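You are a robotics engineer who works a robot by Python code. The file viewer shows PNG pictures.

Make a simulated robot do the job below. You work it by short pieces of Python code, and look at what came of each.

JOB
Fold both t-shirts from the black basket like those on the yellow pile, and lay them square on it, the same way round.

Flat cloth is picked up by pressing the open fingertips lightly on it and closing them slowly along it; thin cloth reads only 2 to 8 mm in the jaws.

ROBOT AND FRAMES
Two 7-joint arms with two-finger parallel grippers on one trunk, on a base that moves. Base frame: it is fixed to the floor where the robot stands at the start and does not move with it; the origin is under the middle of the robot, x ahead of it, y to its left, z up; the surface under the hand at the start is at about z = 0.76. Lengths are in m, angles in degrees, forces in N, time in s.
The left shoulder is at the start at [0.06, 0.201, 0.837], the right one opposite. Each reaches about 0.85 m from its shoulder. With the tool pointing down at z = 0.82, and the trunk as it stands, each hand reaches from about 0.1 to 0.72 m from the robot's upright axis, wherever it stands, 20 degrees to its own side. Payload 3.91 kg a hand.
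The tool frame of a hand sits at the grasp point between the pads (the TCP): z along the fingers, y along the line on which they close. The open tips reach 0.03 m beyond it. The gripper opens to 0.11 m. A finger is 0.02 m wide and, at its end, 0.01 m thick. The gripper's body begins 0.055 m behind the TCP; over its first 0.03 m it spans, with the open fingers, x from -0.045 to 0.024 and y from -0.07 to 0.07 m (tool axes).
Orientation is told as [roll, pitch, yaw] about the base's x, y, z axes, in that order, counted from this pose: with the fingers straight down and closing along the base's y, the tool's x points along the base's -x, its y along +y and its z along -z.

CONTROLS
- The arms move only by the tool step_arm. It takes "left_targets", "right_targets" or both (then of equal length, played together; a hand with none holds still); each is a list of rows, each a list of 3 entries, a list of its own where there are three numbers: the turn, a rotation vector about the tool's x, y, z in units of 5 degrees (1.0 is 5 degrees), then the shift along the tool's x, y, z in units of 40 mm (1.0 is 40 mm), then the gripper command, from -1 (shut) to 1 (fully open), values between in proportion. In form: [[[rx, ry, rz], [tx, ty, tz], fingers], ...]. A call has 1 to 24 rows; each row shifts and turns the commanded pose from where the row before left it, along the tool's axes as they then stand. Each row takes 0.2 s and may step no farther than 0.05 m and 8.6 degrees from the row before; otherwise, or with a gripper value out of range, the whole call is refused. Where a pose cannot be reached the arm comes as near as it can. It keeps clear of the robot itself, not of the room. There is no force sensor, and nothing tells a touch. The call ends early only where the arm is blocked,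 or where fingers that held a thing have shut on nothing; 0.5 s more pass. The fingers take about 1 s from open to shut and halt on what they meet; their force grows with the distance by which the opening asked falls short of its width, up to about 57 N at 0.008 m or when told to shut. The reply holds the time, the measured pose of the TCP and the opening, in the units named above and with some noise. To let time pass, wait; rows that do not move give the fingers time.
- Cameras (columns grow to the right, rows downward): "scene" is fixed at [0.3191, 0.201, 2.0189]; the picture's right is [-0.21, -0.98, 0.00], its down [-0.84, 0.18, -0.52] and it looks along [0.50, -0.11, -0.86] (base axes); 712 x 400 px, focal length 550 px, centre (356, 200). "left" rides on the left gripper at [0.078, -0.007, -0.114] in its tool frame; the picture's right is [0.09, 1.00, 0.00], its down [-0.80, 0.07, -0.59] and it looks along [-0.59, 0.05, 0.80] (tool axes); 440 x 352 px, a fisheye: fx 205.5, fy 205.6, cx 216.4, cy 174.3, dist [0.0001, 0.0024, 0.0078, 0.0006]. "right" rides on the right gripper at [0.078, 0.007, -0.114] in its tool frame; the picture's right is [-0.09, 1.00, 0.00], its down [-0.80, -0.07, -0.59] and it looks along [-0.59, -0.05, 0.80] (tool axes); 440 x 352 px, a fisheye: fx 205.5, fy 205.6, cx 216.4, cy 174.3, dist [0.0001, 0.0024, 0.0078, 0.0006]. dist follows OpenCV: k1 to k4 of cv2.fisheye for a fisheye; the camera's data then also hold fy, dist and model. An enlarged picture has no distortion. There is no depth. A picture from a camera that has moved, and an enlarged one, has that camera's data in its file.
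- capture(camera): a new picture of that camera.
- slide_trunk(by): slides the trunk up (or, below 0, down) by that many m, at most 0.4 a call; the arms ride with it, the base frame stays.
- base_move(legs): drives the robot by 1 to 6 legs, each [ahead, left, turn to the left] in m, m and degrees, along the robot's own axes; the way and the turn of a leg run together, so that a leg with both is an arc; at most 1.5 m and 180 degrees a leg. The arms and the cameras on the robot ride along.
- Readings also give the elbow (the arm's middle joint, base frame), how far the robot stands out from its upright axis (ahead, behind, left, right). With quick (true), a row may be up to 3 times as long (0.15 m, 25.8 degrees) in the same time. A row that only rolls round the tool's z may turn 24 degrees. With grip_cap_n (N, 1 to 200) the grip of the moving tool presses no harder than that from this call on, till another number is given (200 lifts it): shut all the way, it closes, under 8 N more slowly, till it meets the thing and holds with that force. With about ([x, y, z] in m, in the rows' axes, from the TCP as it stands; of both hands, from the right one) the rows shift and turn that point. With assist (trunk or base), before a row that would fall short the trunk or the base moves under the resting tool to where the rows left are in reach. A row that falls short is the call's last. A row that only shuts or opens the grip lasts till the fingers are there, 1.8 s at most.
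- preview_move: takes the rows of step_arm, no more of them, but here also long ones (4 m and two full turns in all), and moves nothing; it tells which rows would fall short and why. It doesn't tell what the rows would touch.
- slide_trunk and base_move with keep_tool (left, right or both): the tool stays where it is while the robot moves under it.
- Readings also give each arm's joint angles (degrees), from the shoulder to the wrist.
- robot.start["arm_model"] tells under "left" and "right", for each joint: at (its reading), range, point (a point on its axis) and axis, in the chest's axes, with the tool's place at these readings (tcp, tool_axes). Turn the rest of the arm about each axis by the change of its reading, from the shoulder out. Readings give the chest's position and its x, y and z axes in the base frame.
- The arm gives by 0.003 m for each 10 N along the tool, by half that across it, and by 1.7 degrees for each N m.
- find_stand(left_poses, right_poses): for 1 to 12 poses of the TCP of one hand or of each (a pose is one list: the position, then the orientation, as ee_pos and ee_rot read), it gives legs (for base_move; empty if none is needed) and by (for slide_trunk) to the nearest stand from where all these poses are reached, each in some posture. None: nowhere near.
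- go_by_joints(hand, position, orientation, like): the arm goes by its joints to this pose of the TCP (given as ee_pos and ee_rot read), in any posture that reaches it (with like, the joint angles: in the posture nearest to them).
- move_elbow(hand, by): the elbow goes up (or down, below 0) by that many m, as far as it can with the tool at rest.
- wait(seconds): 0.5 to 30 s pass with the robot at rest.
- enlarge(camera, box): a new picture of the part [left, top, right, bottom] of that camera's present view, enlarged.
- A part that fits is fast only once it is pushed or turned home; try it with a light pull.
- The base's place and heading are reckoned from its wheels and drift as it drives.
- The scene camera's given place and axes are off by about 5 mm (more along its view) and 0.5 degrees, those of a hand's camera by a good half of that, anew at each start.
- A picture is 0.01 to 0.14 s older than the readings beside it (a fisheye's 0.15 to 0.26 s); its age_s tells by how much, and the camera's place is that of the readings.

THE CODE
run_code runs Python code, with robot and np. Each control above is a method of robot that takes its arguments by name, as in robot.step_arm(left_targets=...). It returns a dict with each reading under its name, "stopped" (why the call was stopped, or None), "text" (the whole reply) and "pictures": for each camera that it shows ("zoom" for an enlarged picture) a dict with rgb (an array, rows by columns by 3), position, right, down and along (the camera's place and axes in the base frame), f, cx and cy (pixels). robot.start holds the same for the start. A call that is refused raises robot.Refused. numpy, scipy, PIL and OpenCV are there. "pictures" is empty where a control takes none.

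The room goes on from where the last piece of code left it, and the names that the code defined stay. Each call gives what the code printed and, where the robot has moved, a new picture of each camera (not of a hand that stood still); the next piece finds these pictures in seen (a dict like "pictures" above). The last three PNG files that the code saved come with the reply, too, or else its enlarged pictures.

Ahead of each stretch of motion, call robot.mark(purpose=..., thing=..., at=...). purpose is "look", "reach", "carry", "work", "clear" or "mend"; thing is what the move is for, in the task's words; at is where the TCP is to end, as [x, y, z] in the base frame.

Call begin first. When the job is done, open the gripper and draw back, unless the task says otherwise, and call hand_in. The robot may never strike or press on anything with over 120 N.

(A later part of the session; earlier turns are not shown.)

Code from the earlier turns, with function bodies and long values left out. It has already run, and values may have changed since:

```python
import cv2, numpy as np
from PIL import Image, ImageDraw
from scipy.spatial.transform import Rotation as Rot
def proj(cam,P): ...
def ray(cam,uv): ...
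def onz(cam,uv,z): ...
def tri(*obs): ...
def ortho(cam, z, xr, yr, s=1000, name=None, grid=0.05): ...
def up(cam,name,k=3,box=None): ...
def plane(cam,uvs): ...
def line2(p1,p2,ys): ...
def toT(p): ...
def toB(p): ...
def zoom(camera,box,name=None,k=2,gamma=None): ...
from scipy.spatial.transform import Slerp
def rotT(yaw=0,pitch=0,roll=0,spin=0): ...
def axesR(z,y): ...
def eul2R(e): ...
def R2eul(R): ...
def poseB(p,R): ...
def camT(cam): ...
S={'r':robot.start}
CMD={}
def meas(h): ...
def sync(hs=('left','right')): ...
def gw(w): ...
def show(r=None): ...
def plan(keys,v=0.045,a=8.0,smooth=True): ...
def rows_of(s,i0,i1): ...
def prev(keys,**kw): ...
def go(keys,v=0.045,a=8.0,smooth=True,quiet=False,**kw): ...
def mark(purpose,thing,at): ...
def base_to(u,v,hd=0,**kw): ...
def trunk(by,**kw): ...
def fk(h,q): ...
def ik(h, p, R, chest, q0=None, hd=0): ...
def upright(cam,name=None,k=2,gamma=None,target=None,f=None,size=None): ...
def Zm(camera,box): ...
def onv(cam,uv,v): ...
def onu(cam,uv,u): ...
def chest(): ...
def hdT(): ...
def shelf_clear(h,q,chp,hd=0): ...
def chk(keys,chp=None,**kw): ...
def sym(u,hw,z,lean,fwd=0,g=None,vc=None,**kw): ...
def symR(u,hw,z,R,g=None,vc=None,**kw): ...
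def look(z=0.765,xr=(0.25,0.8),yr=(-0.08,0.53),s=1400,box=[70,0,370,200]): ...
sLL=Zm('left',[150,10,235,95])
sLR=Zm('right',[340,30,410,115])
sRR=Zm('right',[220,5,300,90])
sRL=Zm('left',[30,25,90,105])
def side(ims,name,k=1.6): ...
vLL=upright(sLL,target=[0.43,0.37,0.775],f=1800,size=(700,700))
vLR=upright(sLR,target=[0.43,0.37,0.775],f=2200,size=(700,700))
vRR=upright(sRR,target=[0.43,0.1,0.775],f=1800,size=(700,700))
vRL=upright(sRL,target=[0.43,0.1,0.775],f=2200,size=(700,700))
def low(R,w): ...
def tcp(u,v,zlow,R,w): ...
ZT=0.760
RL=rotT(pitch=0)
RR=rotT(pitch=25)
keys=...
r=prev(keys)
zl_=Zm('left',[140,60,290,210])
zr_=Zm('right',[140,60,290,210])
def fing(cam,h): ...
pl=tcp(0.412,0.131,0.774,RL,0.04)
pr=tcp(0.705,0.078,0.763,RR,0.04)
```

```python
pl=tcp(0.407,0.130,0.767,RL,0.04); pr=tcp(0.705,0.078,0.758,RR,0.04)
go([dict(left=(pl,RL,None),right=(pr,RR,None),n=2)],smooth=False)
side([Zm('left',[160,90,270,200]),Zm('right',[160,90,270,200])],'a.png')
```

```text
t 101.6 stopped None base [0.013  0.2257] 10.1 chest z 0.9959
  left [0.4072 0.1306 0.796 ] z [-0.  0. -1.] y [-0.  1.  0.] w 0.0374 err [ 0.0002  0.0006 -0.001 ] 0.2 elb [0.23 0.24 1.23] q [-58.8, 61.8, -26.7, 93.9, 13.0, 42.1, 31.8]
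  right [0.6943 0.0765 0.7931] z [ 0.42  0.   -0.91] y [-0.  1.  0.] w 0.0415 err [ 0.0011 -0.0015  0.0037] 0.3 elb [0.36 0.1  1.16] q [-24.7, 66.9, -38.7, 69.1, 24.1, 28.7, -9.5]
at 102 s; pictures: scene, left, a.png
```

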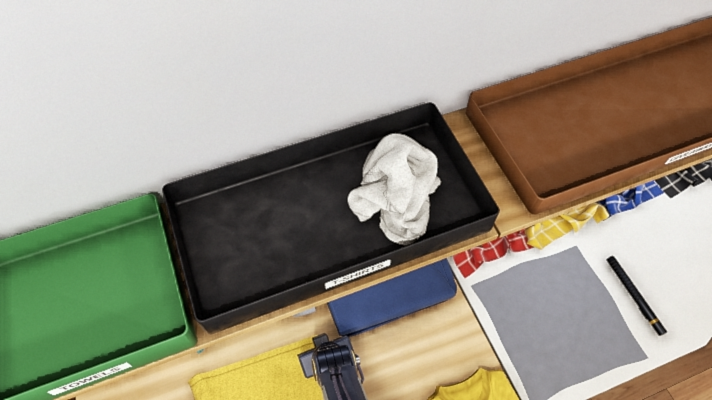

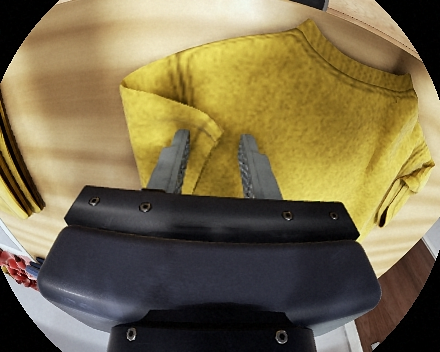

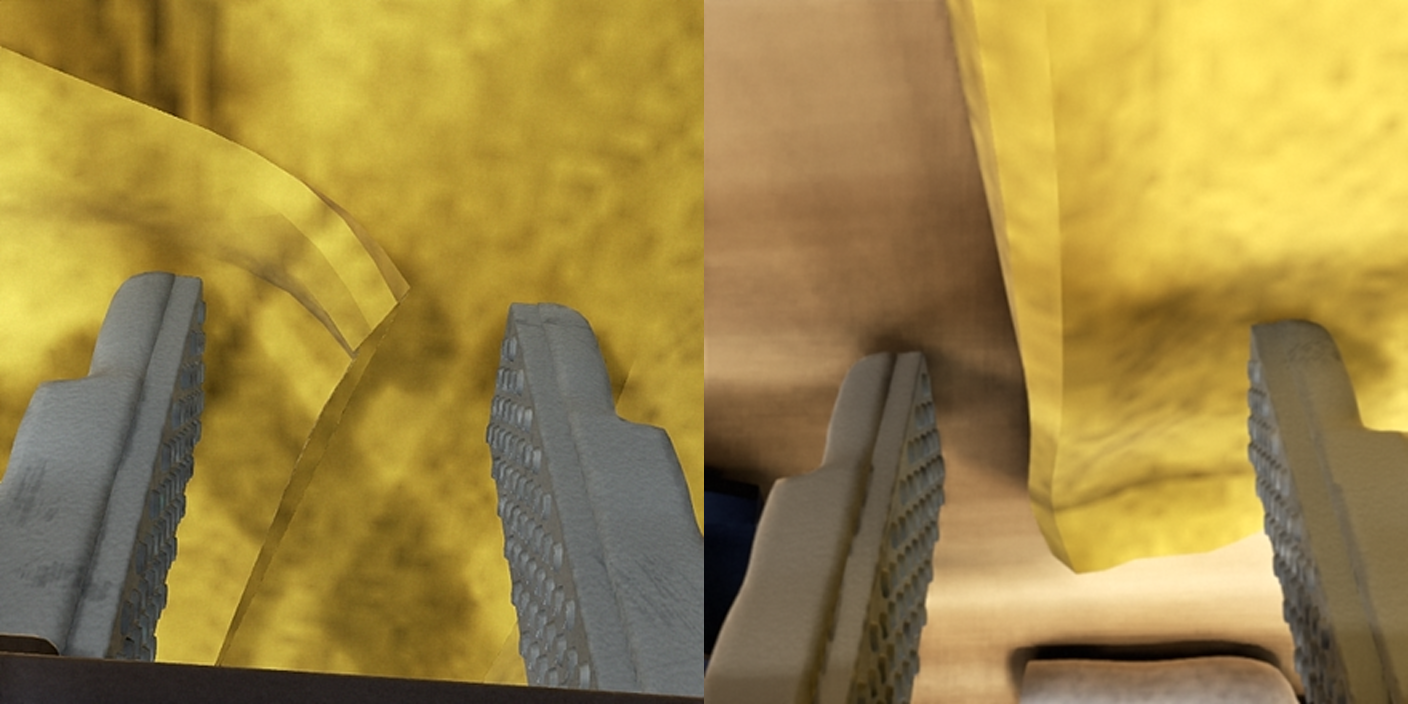

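```python
pl=tcp(0.407,0.130,0.7655,RL,0.04); pr=tcp(0.705,0.078,0.7602,RR,0.04)
go([dict(left=(pl,RL,gw(0.033)),right=(pr,RR,gw(0.035)),n=1),dict(left=(None,None,-1),right=(None,None,-1),n=5),dict(left=(None,None,-1),right=(None,None,-1),n=2)],smooth=False)
side([Zm('left',[160,90,270,200]),Zm('right',[160,90,270,200])],'a.png')
```

```text
t 104.2 stopped None base [0.013  0.2257] 10.1 chest z 0.9959
  left [0.407  0.1307 0.7952] z [-0.    0.01 -1.  ] y [-0.    1.    0.01] w 0.0023 err [-0.      0.0007 -0.0003] 0.4 elb [0.23 0.24 1.23] q [-59.0, 62.0, -26.8, 93.8, 12.9, 42.3, 32.0]
  right [0.6946 0.0772 0.7934] z [ 0.42  0.   -0.91] y [-0.  1.  0.] w 0.0025 err [ 0.0014 -0.0008  0.0018] 0.3 elb [0.36 0.1  1.16] q [-24.9, 66.9, -38.8, 69.1, 24.0, 28.9, -9.2]
at 104 s; pictures: scene, right, left, a.png
```

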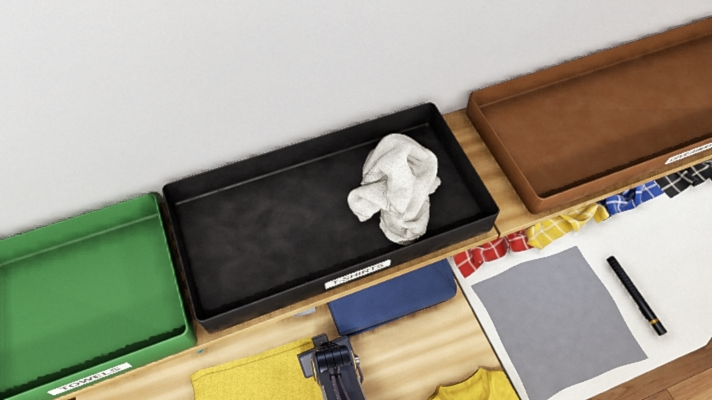

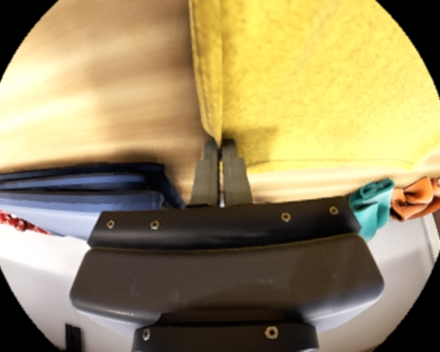

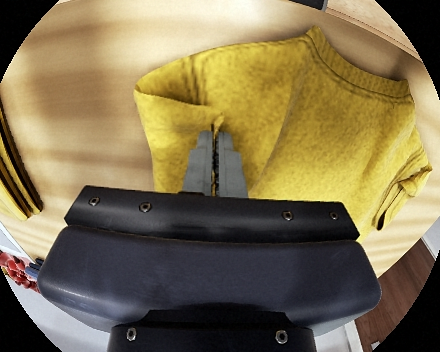

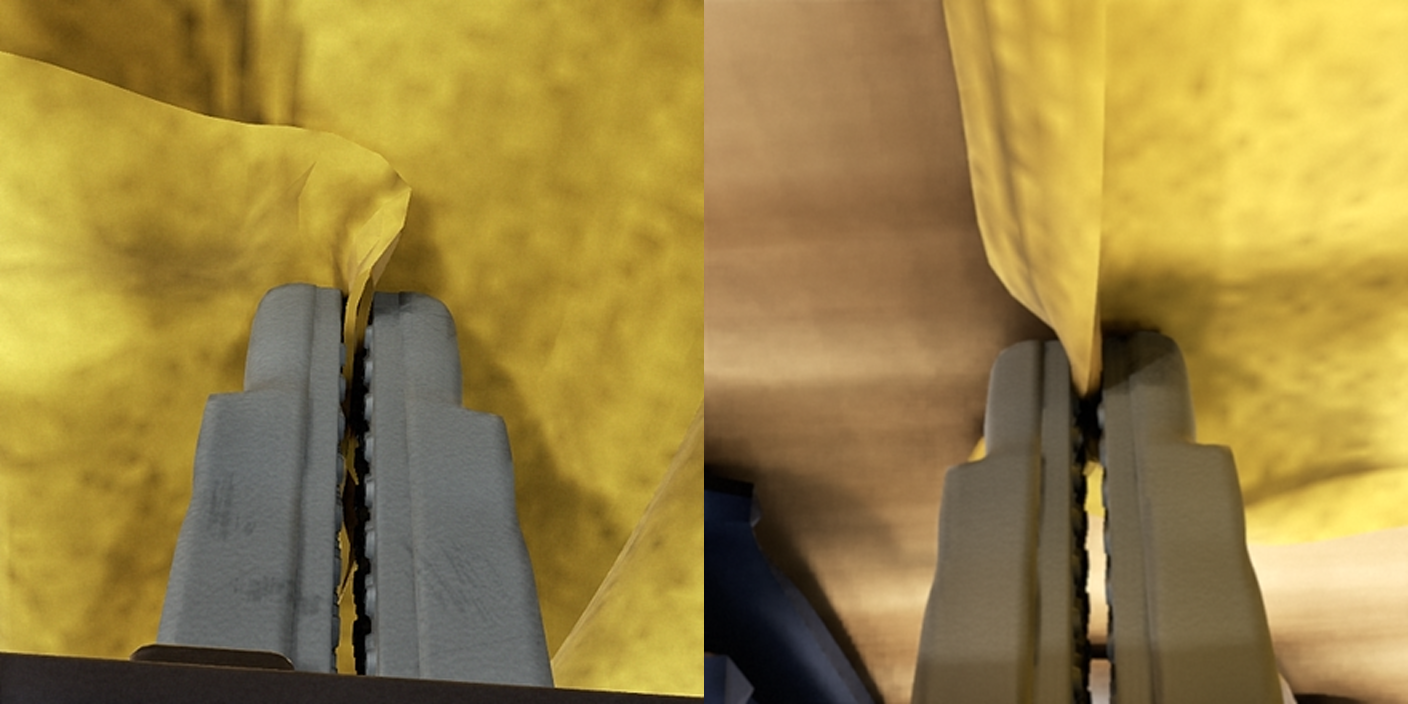

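```python
zs1=Zm('scene',[170,320,390,400])
ortho(zs1,0.763,(0.55,0.82),(0.0,0.45),2000,'a.png')
zL=Zm('left',[100,0,440,240])
ortho(zL,0.764,(0.28,0.55),(0.0,0.45),2000,'b.png')
```

```text
at 104 s; pictures: a.png, b.png
```

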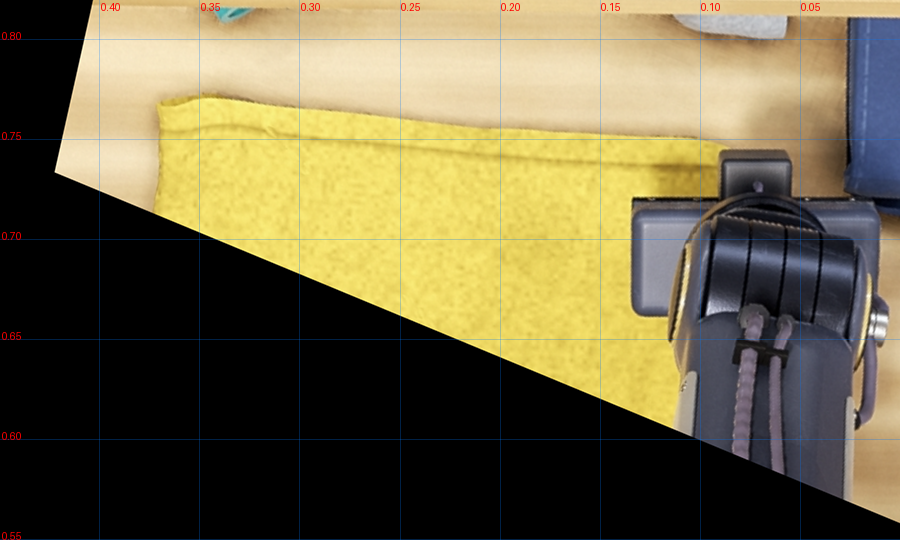

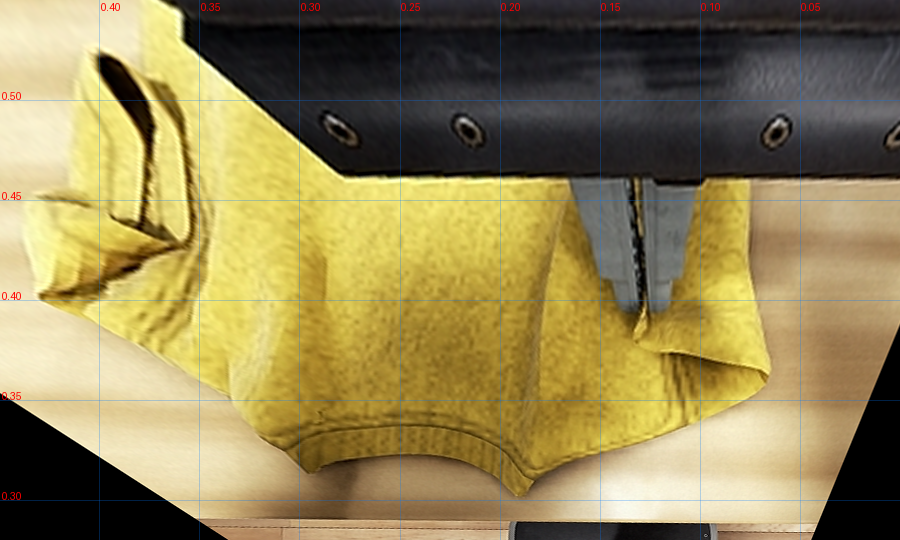

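```python
def arc(p0,p1,hgt,R0,R1,n,w=0.003):
    # p0,p1: (u,v,zlow) of the fingertips
    out=[]; sl=Slerp([0,1],Rot.from_matrix([R0,R1]))
    for t in np.arange(1,n+1)/n:
        s=0.5*(1-np.cos(np.pi*t))*0.6+0.4*t; R=sl(t).as_matrix(); p=np.array(p0)+(np.array(p1)-p0)*s
        out.append((tcp(p[0],p[1],p[2]+hgt*np.sin(np.pi*t),R,w),R,None))
    return out
A=arc([0.407,0.130,0.766],[0.415,0.288,0.772],0.05,RL,rotT(roll=-25),10)
B=arc([0.705,0.078,0.761],[0.710,0.180,0.769],0.04,RR,rotT(pitch=25,roll=-35),10)
keys=[dict(left=a,right=b) for a,b in zip(A,B)]
mark('work','yellow t-shirt: fold the right side in',A[-1][0])
chk(keys,smooth=False)
r=prev(keys,smooth=False)
if 'every row' in r['text']:
    go(keys,smooth=False)
    zs1=Zm('scene',[170,320,390,400]); ortho(zs1,0.765,(0.55,0.82),(0.0,0.45),2000,'a.png')
    zL=Zm('left',[0,0,330,240]); ortho(zL,0.767,(0.28,0.6),(0.0,0.45),2000,'b.png')
    zR=Zm('right',[0,0,330,240]); ortho(zR,0.767,(0.45,0.8),(0.0,0.45),2000,'c.png')
```

```text
left rows 10 shelf clear 0.279 ik err 0 0 q end [-12.  39.  -8. 117.  24.  26. -16.] elb/wrist [[0.28, 0.47, 1.26], [0.42, 0.39, 0.99]]
right rows 10 shelf clear 0.098 ik err 0 0 q end [-38.  98. -69.  29.  11.  70.  36.] elb/wrist [[0.34, 0.23, 1.02], [0.63, 0.31, 0.95]]
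10 rows: left hand would fall short: row 3 (row 3: the arm would meet the other arm; short by 0.012 m and 1.0 degrees; another posture of the arm reaches the last pose; with assist the robot looks for a place from which the rows are in reach)
at 104 s; pictures: scene
```

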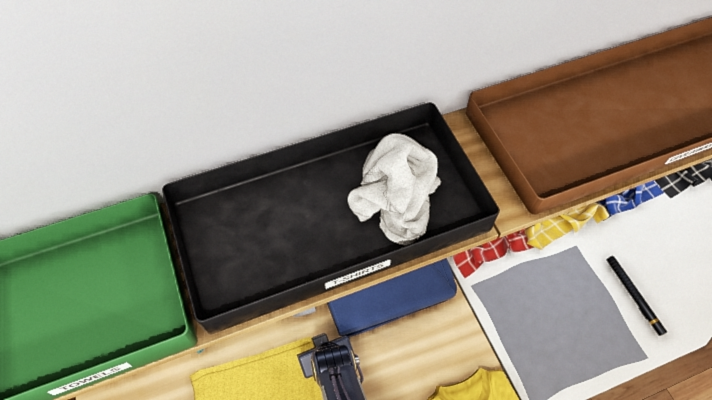

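```python
def arc(p0,p1,hgt,R0,R1,n,w=0.003,rp=1.0,sp=1.0):
    out=[]; sl=Slerp([0,1],Rot.from_matrix([R0,R1]))
    for t in np.arange(1,n+1)/n:
        tt=t**sp; s=0.5*(1-np.cos(np.pi*tt))*0.6+0.4*tt; R=sl(min(1,t*rp) if rp>=1 else t**(1/rp)).as_matrix(); p=np.array(p0)+(np.array(p1)-p0)*s
        out.append((tcp(p[0],p[1],p[2]+hgt*np.sin(np.pi*tt),R,w),R,None))
    return out
for rl,rr in[(-30,-30),(-35,-25),(-35,-15)]:
    A=arc([0.407,0.130,0.766],[0.415,0.288,0.774],0.045,RL,rotT(roll=rl),11,rp=2.4)
    B=arc([0.705,0.078,0.761],[0.710,0.180,0.769],0.04,RR,rotT(pitch=25,roll=rr),11,rp=0.6,sp=1.2)
    keys=[dict(left=a,right=b) for a,b in zip(A,B)]
    r=prev(keys,smooth=False)
```

```text
11 rows: every row is in reach
11 rows: every row is in reach
11 rows: every row is in reach
at 104 s; pictures: scene
```

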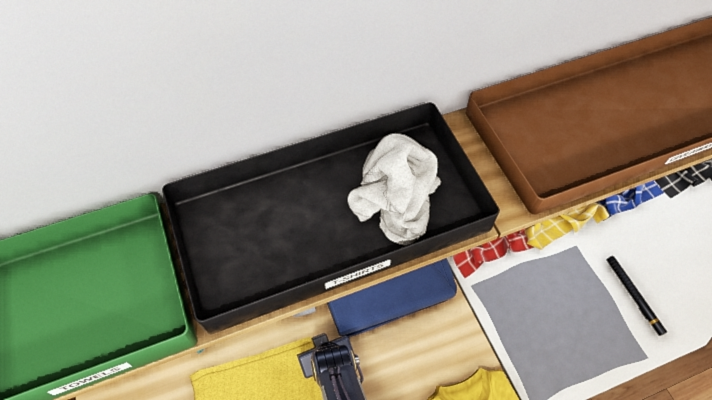

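```python
A=arc([0.407,0.130,0.766],[0.415,0.288,0.774],0.045,RL,rotT(roll=-30),11,rp=2.4)
B=arc([0.705,0.078,0.761],[0.710,0.180,0.768],0.04,RR,rotT(pitch=25,roll=-30),11,rp=0.6,sp=1.2)
keys=[dict(left=a,right=b) for a,b in zip(A,B)]
mark('work','yellow t-shirt: fold the right side in',A[-1][0])
go(keys,smooth=False)
zs1=Zm('scene',[170,320,390,400]); ortho(zs1,0.765,(0.55,0.82),(0.0,0.45),2000,'a.png')
zL=Zm('left',[60,0,400,240]); ortho(zL,0.767,(0.28,0.6),(0.0,0.45),2000,'b.png')
zR=Zm('right',[60,0,400,240]); ortho(zR,0.767,(0.45,0.8),(0.0,0.45),2000,'c.png')
```

```text
t 107.5 stopped None base [0.013  0.2257] 10.1 chest z 0.997
  left [0.4152 0.3035 0.804 ] z [-0.   -0.5  -0.87] y [-0.    0.87 -0.5 ] w 0.0023 err [ 0.0002  0.0015 -0.0007] 0.2 elb [0.28 0.5  1.25] q [-3.6, 38.7, -1.3, 117.0, 24.4, 26.0, -19.5]
  right [0.7004 0.1926 0.7996] z [ 0.36 -0.5  -0.78] y [ 0.21  0.87 -0.45] w 0.0024 err [ 0.0006 -0.0014 -0.0005] 0.1 elb [0.33 0.24 1.05] q [-41.0, 94.9, -66.4, 38.2, 13.9, 61.9, 32.6]
at 108 s; pictures: scene, right, left, a.png, b.png, c.png
```

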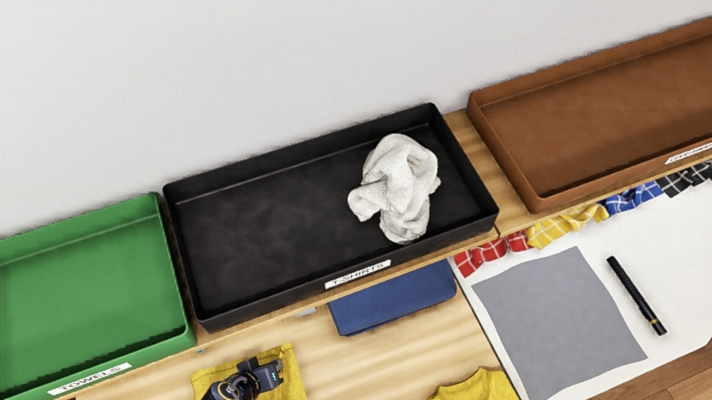

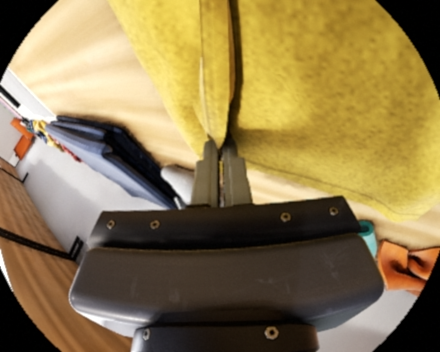

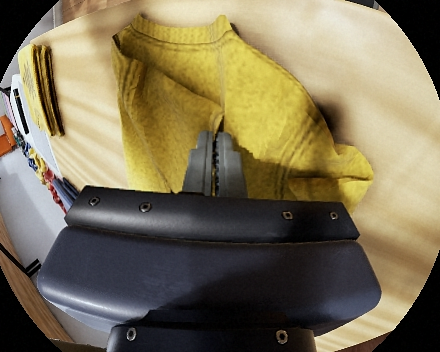

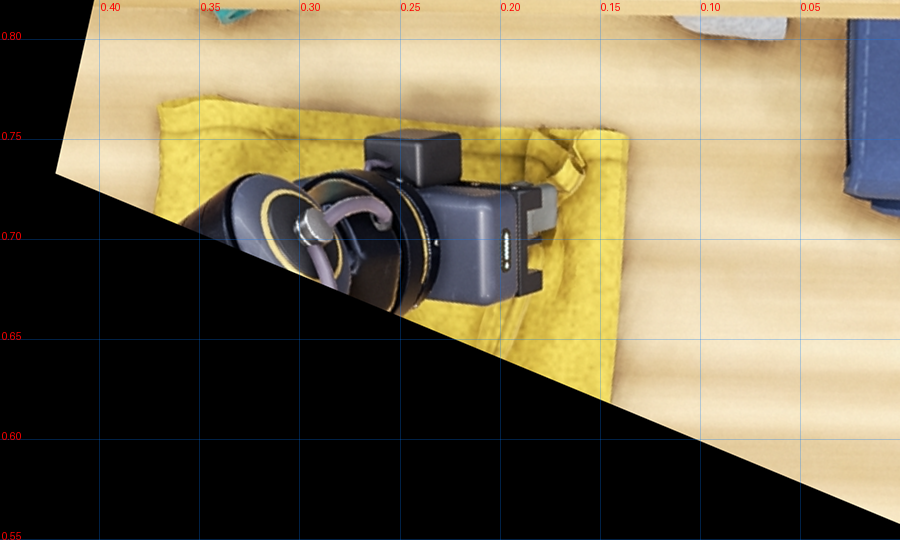

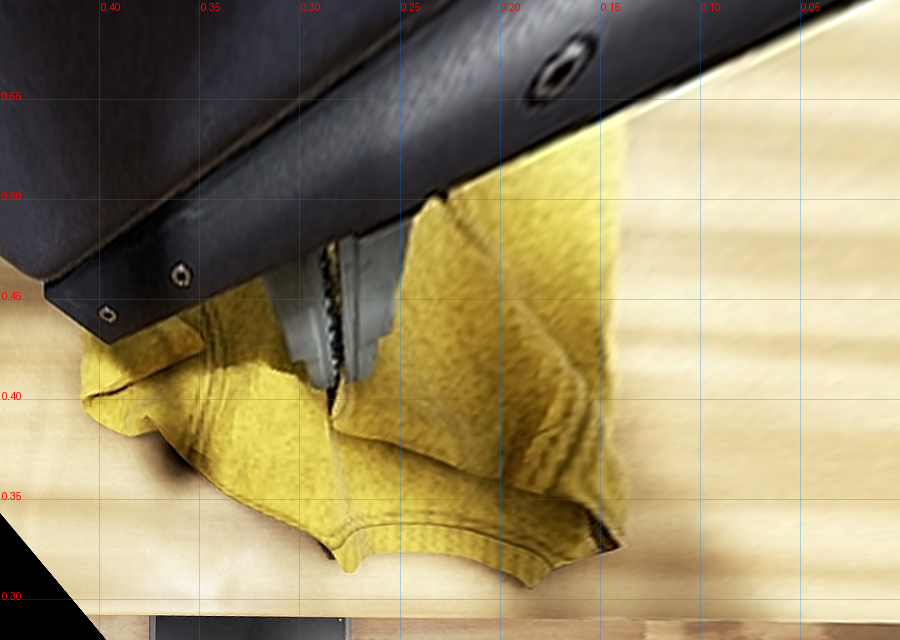

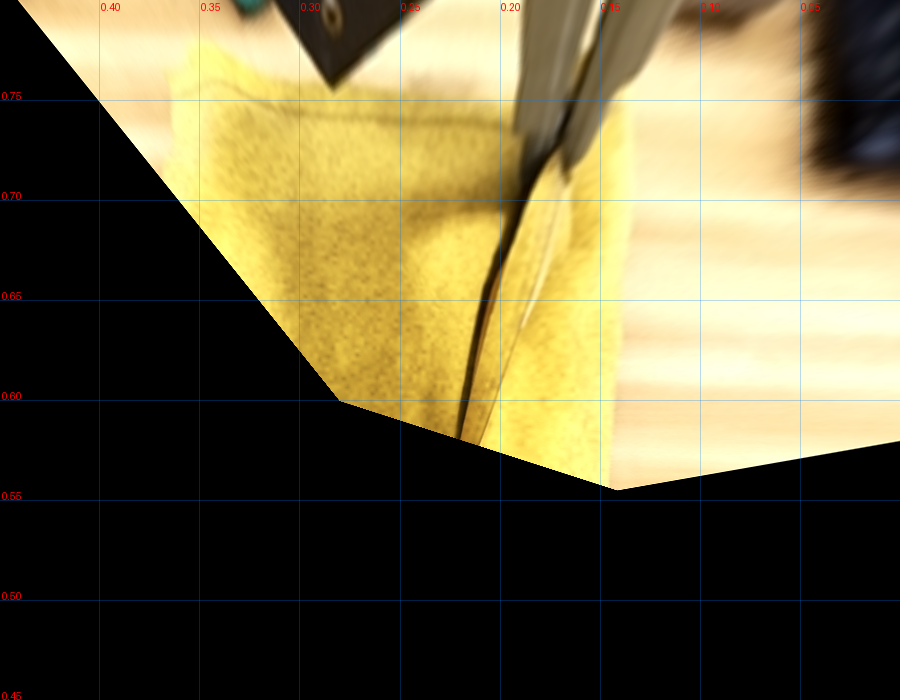

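```python
pl,Rl=CMD['left']; pr,Rr=CMD['right']
mark('clear','yellow t-shirt',[0.56,0.42,0.93])
keys=[dict(left=(pl+[0,0.005,0],None,None),right=(pr+[0,0.002,0],None,None),n=1),
      dict(left=(pl+[0,0.008,0.005],None,gw(0.022)),right=(pr+[0,0.010,0.004],None,gw(0.02)),n=2),
      dict(left=(pl+[0,0.014,0.007],None,None),right=(pr+[0,0.028,0.005],None,None),n=3),
      dict(left=(pl+[0,0.045,0.05],None,None),right=(pr+[-0.005,0.04,0.04],rotT(pitch=25,roll=-18),None),n=2),
      dict(left=([0.50,0.42,0.92],rotT(pitch=12,roll=-8),gw(0.04)),right=([0.58,0.17,0.92],rotT(pitch=15,roll=5),gw(0.04))),
      dict(left=([0.58,0.41,0.92],rotT(pitch=20),None),right=([0.46,0.20,0.93],rotT(pitch=5,roll=10),None))]
chk(keys)
r=prev(keys)
if 'every row' in r['text']:
    go(keys)
    zs1=Zm('scene',[170,320,390,400]); ortho(zs1,0.765,(0.55,0.82),(0.0,0.45),2000,'c.png')
    zL,zR=look(z=0.767,yr=(0.05,0.48),s=1600)
```

```text
left rows 15 shelf clear 0.154 ik err 0 0 q end [-26.  35. -27.  92. -10.  37.   9.] elb/wrist [[0.25, 0.44, 1.29], [0.51, 0.41, 1.11]]
right rows 15 shelf clear 0.099 ik err 0 0 q end [-60.  41. -48. 100.  24.  51.   3.] elb/wrist [[0.19, 0.12, 1.3], [0.44, 0.16, 1.13]]
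15 rows: every row is in reach
t 111.1 stopped None base [0.013  0.2257] 10.1 chest z 0.9964
  left [0.5805 0.4109 0.9188] z [ 0.34 -0.   -0.94] y [0. 1. 0.] w 0.0399 err [ 0.0005  0.0009 -0.0012] 0.2 elb [0.25 0.44 1.28] q [-25.8, 35.4, -26.8, 92.2, -9.5, 36.9, 8.9]
  right [0.4599 0.1989 0.9292] z [ 0.09  0.17 -0.98] y [-0.01  0.99  0.17] w 0.0404 err [-0.0001 -0.0011 -0.0008] 0.2 elb [0.18 0.12 1.3 ] q [-61.3, 41.7, -50.3, 100.8, 25.6, 50.9, 2.1]
at 111 s; pictures: scene, right, left, c.png, a.png, b.png
```

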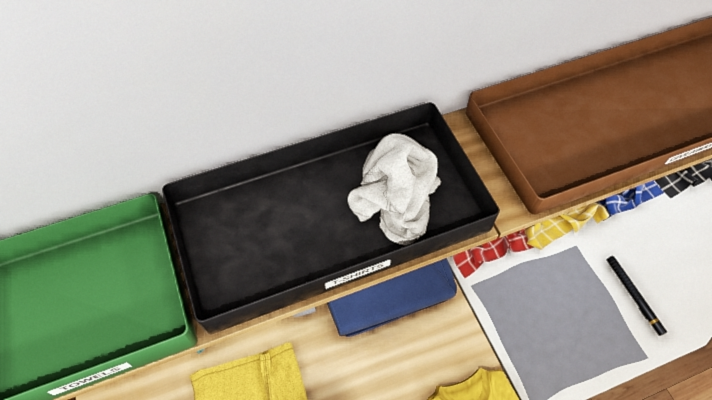

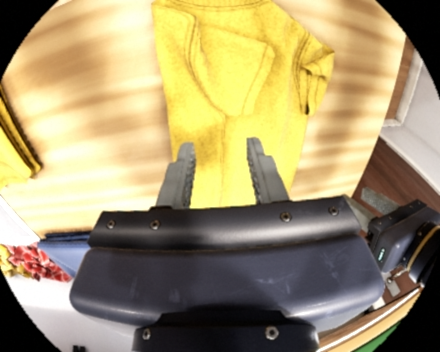

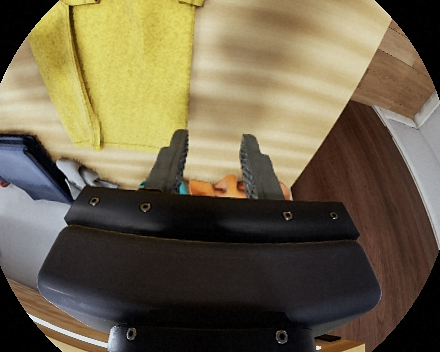

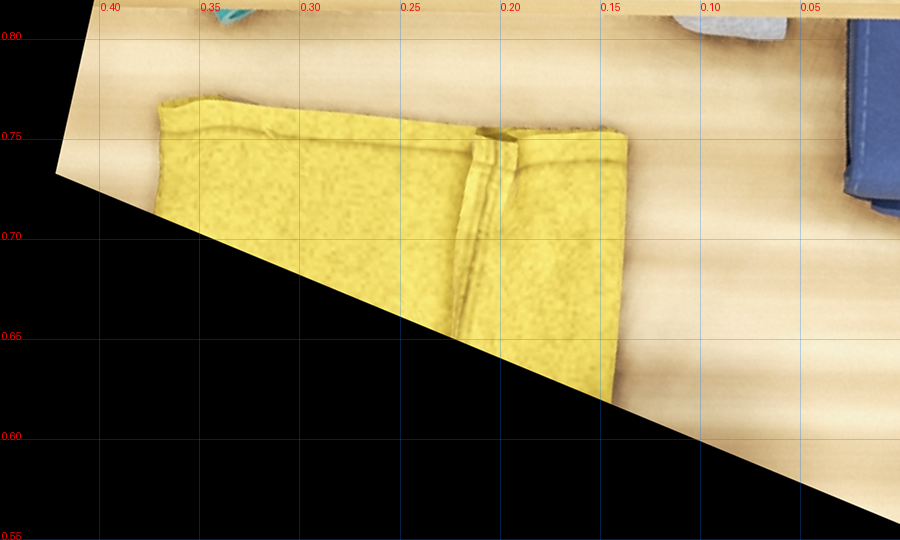

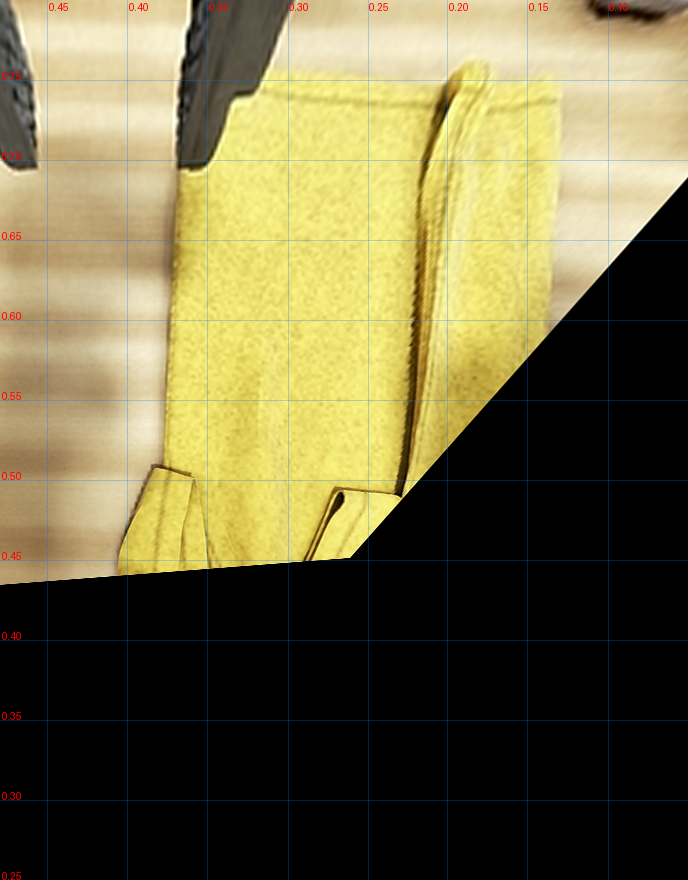

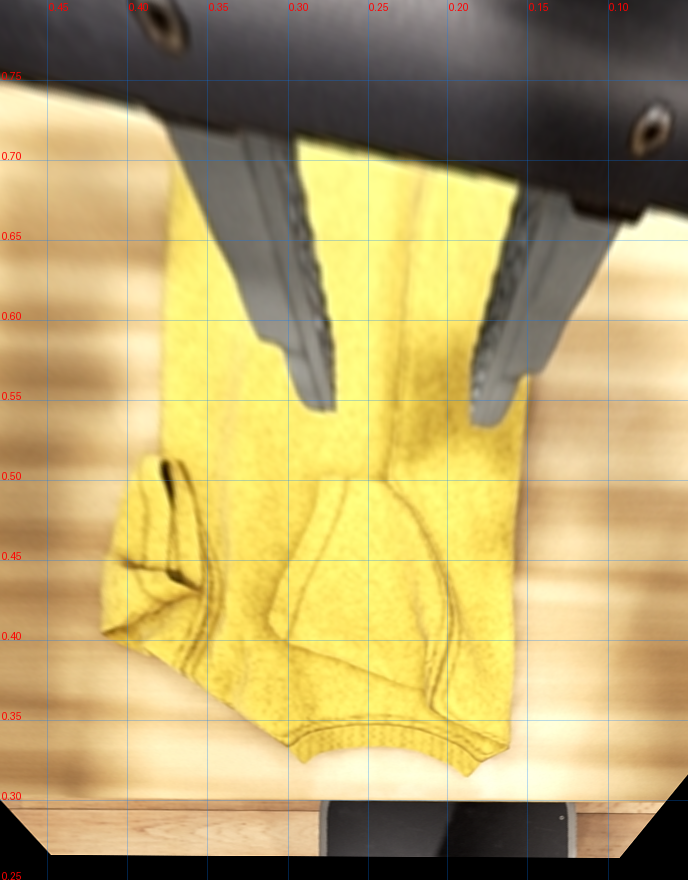

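```python
RN=rotT(roll=4); RF=rotT(pitch=27)
pn=tcp(0.435,0.357,0.79,RN,0.04); pf=tcp(0.725,0.367,0.775,RF,0.04)
mark('reach','left sleeve and hem of the yellow t-shirt',pn)
keys=[dict(left=(pf+[-0.02,0.01,0.04],RF,gw(0.04)),right=(pn+[0,-0.05,0.04],rotT(roll=10),gw(0.04))),dict(left=(pf,RF,None),right=(pn,RN,None),v=0.025)]
chk(keys)
r=prev(keys)
if 'every row' in r['text']:
    go(keys)
    zl_=Zm('left',[140,60,290,210]); zr_=Zm('right',[140,60,290,210]); side([zl_,zr_],'a.png')
```

```text
left rows 7 shelf clear 0.102 ik err 0 0 q end [-17.  64. -22.  65.  -6.  28.  10.] elb/wrist [[0.36, 0.39, 1.17], [0.62, 0.37, 0.99]]
right rows 7 shelf clear 0.24 ik err 0 0 q end [-66.  68. -41.  84.  34.  52.  19.] elb/wrist [[0.2, 0.25, 1.21], [0.44, 0.34, 1.03]]
7 rows: every row is in reach
t 113.0 stopped None base [0.013  0.2257] 10.1 chest z 0.9967
  left [0.7124 0.3686 0.8045] z [ 0.45 -0.   -0.89] y [0. 1. 0.] w 0.0399 err [ 0.0001  0.0016 -0.0018] 0.1 elb [0.36 0.39 1.17] q [-16.8, 63.6, -22.3, 65.4, -6.1, 28.3, 10.6]
  right [0.435  0.3538 0.8204] z [ 0.    0.07 -1.  ] y [0.01 1.   0.07] w 0.0404 err [ 0.     -0.0013 -0.0015] 0.4 elb [0.2  0.25 1.22] q [-65.7, 67.7, -40.3, 85.0, 32.9, 51.3, 19.4]
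at 113 s; pictures: scene, right, left, a.png
```

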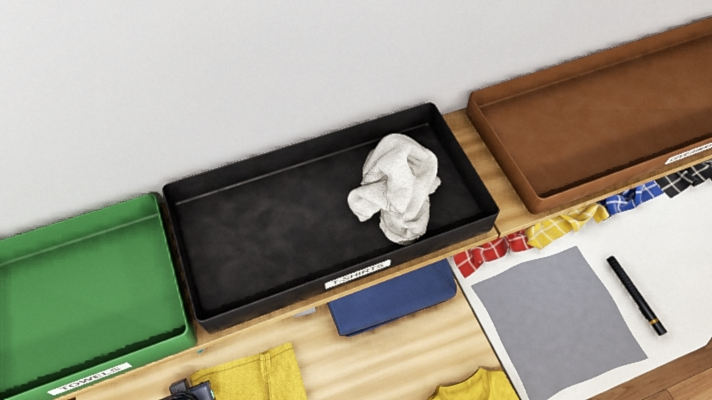

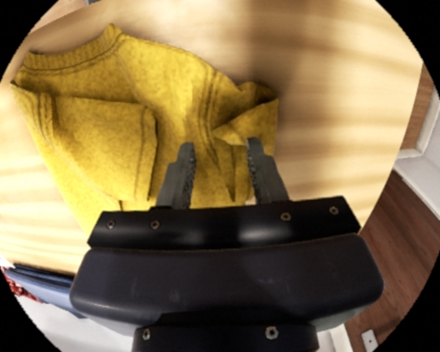

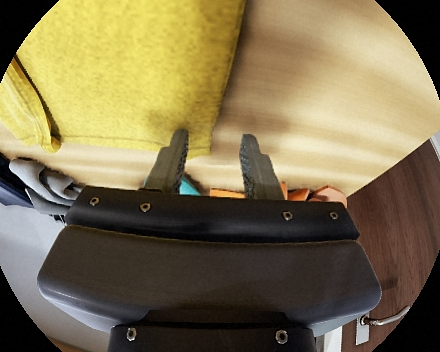

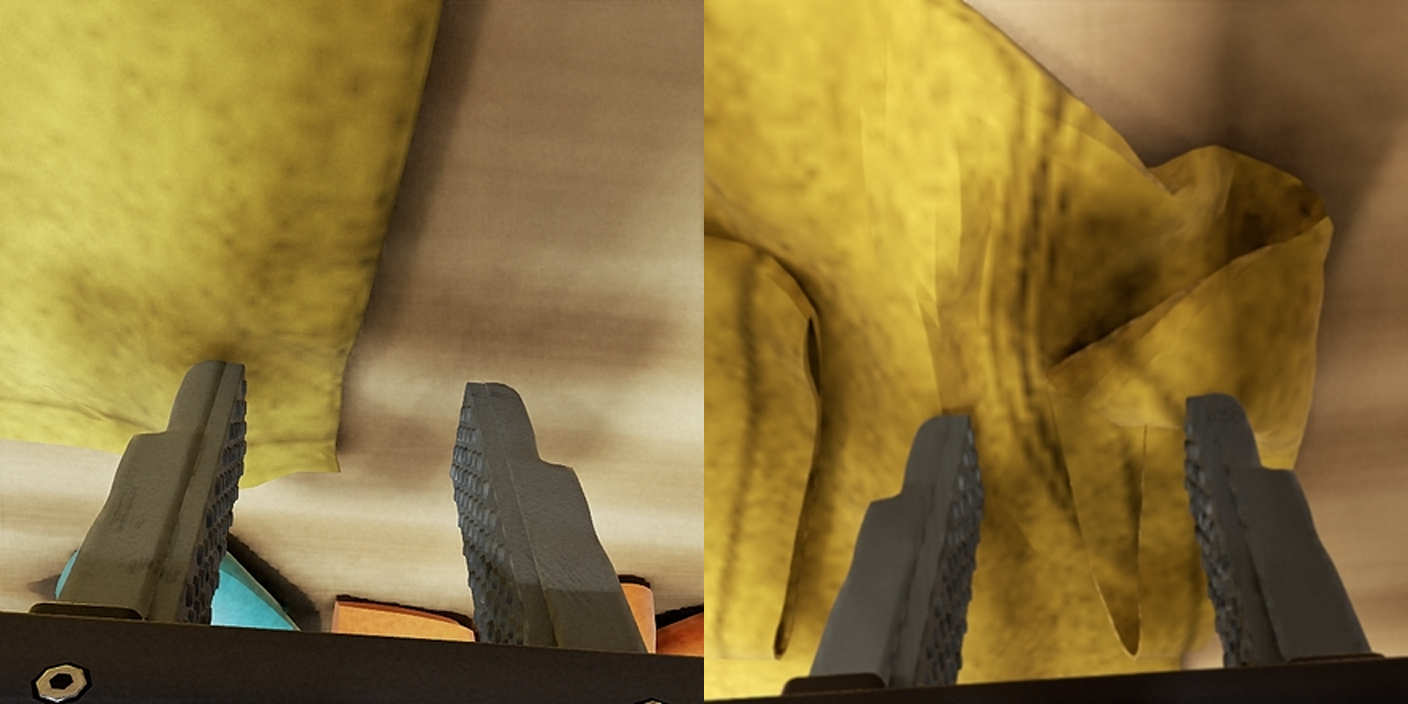

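```python
print(onz(zr_,((1050-704)/1.6,375/1.6),0.776),onz(zl_,(350/1.6,350/1.6),0.764))
RN=rotT(roll=0)
pn=tcp(0.430,0.360,0.769,RN,0.036); pf=tcp(0.727,0.365,0.7612,RF,0.04)
go([dict(left=(pf+[0,0,0.005],RF,None),right=(pn+[0,0,0.006],RN,gw(0.036)),n=2),dict(left=(pf,RF,None),right=(pn,RN,None),n=2)],smooth=False)
side([Zm('left',[160,90,270,200]),Zm('right',[160,90,270,200])],'a.png')
```

```text
[0.4282 0.3548 0.776 ] [0.7177 0.365  0.764 ]
t 114.2 stopped None base [0.013  0.2257] 10.1 chest z 0.9968
  left [0.7146 0.3667 0.7932] z [ 0.46 -0.   -0.89] y [ 0.  1. -0.] w 0.0398 err [0.0004 0.0017 0.0007] 0.1 elb [0.37 0.39 1.16] q [-16.2, 65.2, -22.0, 64.6, -6.0, 27.2, 10.7]
  right [0.4301 0.3585 0.7982] z [ 0. -0. -1.] y [ 0.  1. -0.] w 0.0364 err [ 0.0001 -0.0015 -0.0008] 0.1 elb [0.2  0.26 1.2 ] q [-66.9, 72.1, -40.5, 82.8, 31.6, 52.0, 22.4]
at 114 s; pictures: scene, right, left, a.png
```

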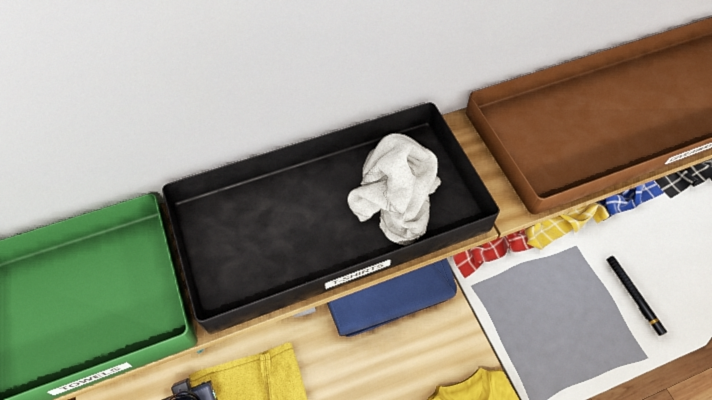

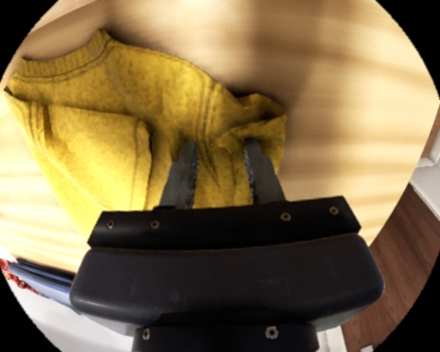

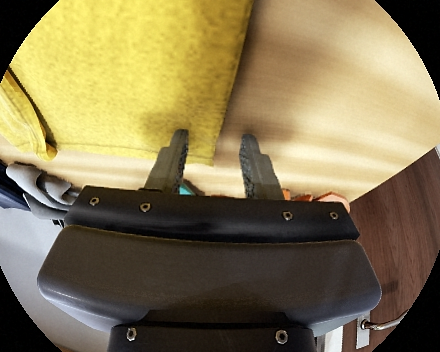

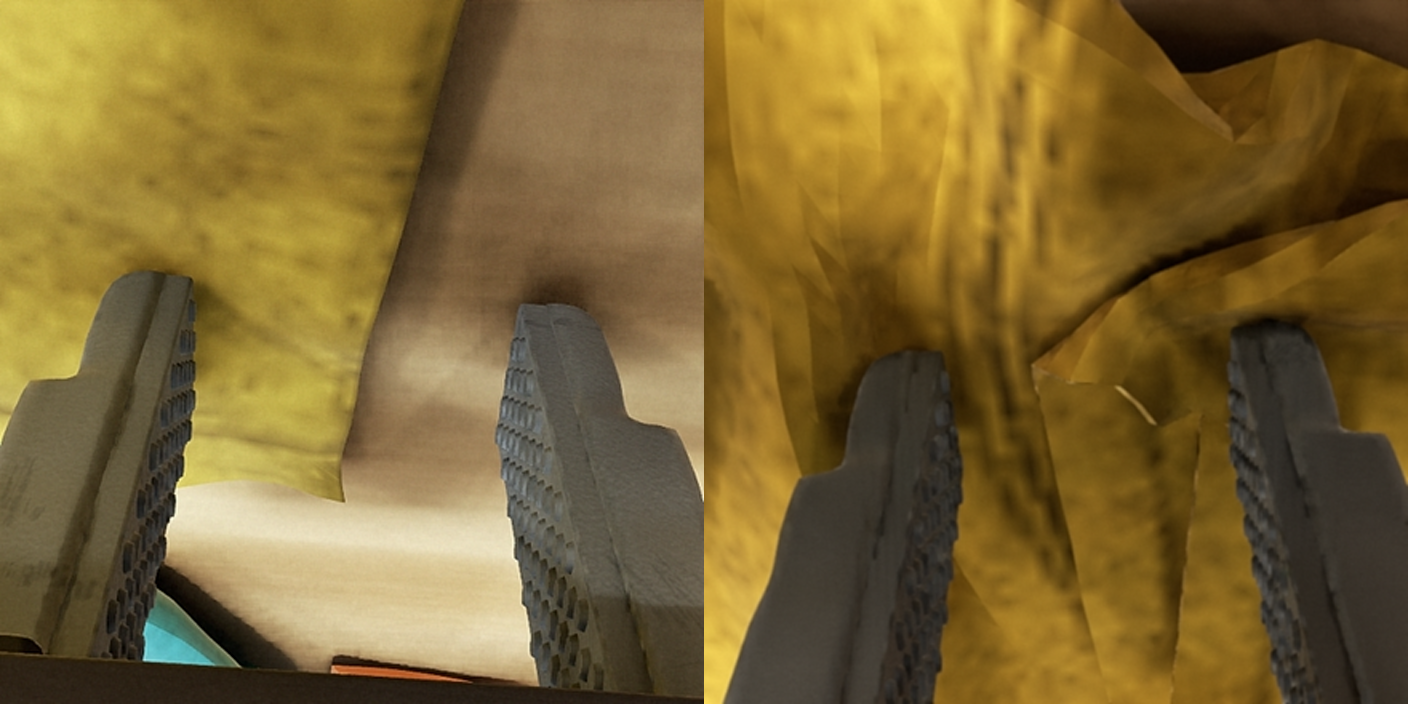

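```python
go([dict(left=(pf+[0,-0.001,0],RF,gw(0.033)),right=(pn+[0,0,0],RN,gw(0.03)),n=1),dict(left=(pf+[0,-0.011,0],None,-1),right=(pn+[0,-0.008,0],None,-1),n=5),dict(left=(pf+[0,-0.013,0],None,-1),right=(pn+[0,-0.009,0],None,-1),n=2)],smooth=False)
side([Zm('left',[160,90,270,200]),Zm('right',[160,90,270,200])],'a.png')
```

```text
t 119.3 stopped None base [0.013  0.2257] 10.1 chest z 0.9966
  left [0.7147 0.3548 0.7934] z [ 0.45  0.   -0.89] y [-0.  1.  0.] w 0.002 err [0.0004 0.0028 0.0009] 0.1 elb [0.37 0.39 1.16] q [-17.7, 65.9, -22.7, 64.1, -5.9, 27.8, 12.3]
  right [0.4306 0.3504 0.7984] z [-0.   -0.01 -1.  ] y [ 0.    1.   -0.01] w 0.0019 err [ 0.0006 -0.0006 -0.0006] 0.4 elb [0.2  0.26 1.2 ] q [-66.4, 71.4, -40.6, 83.9, 31.4, 51.7, 21.6]
at 119 s; pictures: scene, right, left, a.png
```

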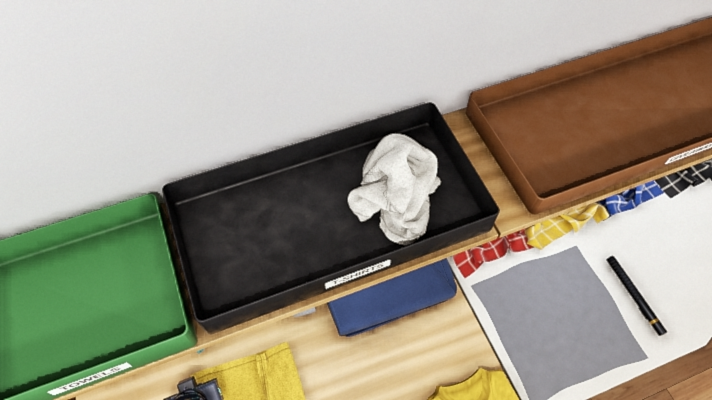

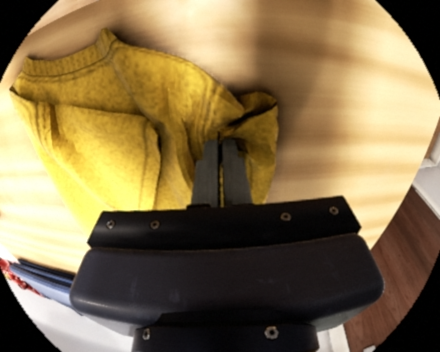

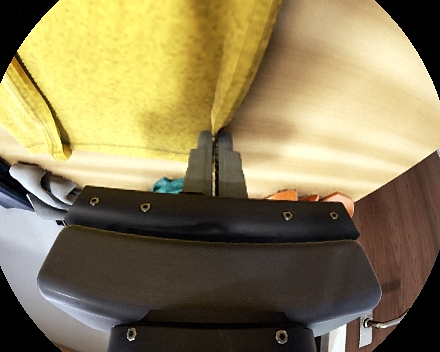

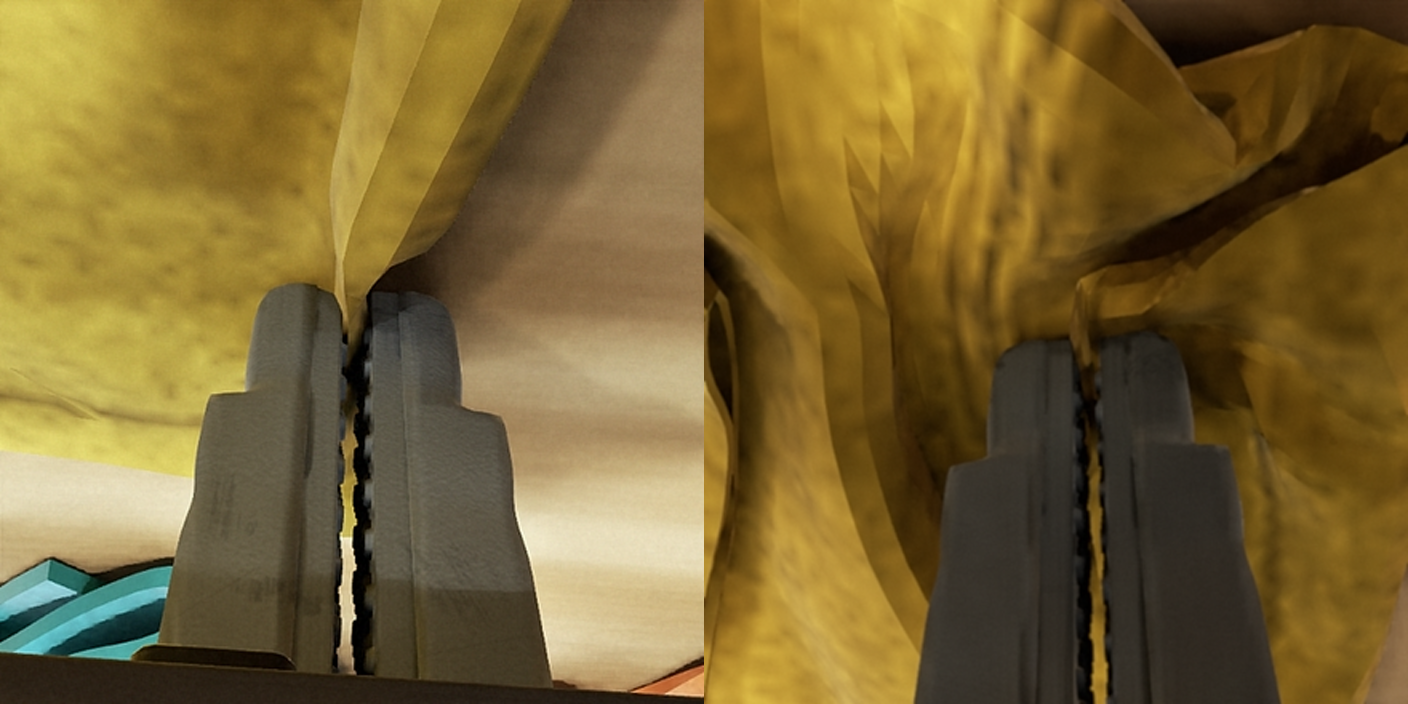

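```python
A=arc([0.430,0.351,0.769],[0.414,0.200,0.779],0.05,RN,rotT(roll=30),11,rp=2.4)
B=arc([0.727,0.353,0.7615],[0.723,0.262,0.769],0.04,RF,rotT(pitch=27,roll=30),11,rp=0.6,sp=1.2)
keys=[dict(right=a,left=b) for a,b in zip(A,B)]
mark('work','yellow t-shirt: fold the left side in',A[-1][0])
chk(keys,smooth=False)
r=prev(keys,smooth=False)
if 'every row' in r['text']:
    go(keys,smooth=False)
    zs1=Zm('scene',[170,320,390,400]); ortho(zs1,0.765,(0.55,0.82),(0.0,0.45),2000,'a.png')
    zR=Zm('right',[60,0,400,240]); ortho(zR,0.767,(0.28,0.6),(0.0,0.45),2000,'b.png')
    zL=Zm('left',[60,0,400,240]); ortho(zL,0.767,(0.5,0.8),(0.0,0.45),2000,'c.png')
```

```text
left rows 11 shelf clear 0.089 ik err 0 0 q end [-35.  91. -43.  32. -15.  64.  43.] elb/wrist [[0.35, 0.24, 1.06], [0.63, 0.15, 0.96]]
right rows 11 shelf clear 0.266 ik err 0 0 q end [-27.  43. -22. 116.  51.  32. -36.] elb/wrist [[0.28, 0.04, 1.26], [0.41, 0.08, 0.99]]
11 rows: every row is in reach
t 122.7 stopped None base [0.013  0.2257] 10.1 chest z 0.9975
  left [0.7123 0.2497 0.7996] z [ 0.39  0.5  -0.77] y [-0.23  0.86  0.45] w 0.002 err [ 0.0003  0.0017 -0.0013] 0.3 elb [0.35 0.24 1.06] q [-35.2, 90.9, -44.2, 32.9, -13.3, 63.3, 42.7]
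  right [0.4138 0.1833 0.8093] z [ 0.    0.5  -0.87] y [0.   0.87 0.5 ] w 0.0019 err [-0.0002 -0.0027 -0.0004] 0.2 elb [0.28 0.03 1.27] q [-26.4, 42.6, -21.8, 116.5, 51.8, 31.6, -36.4]
at 123 s; pictures: scene, right, left, a.png, b.png, c.png
```

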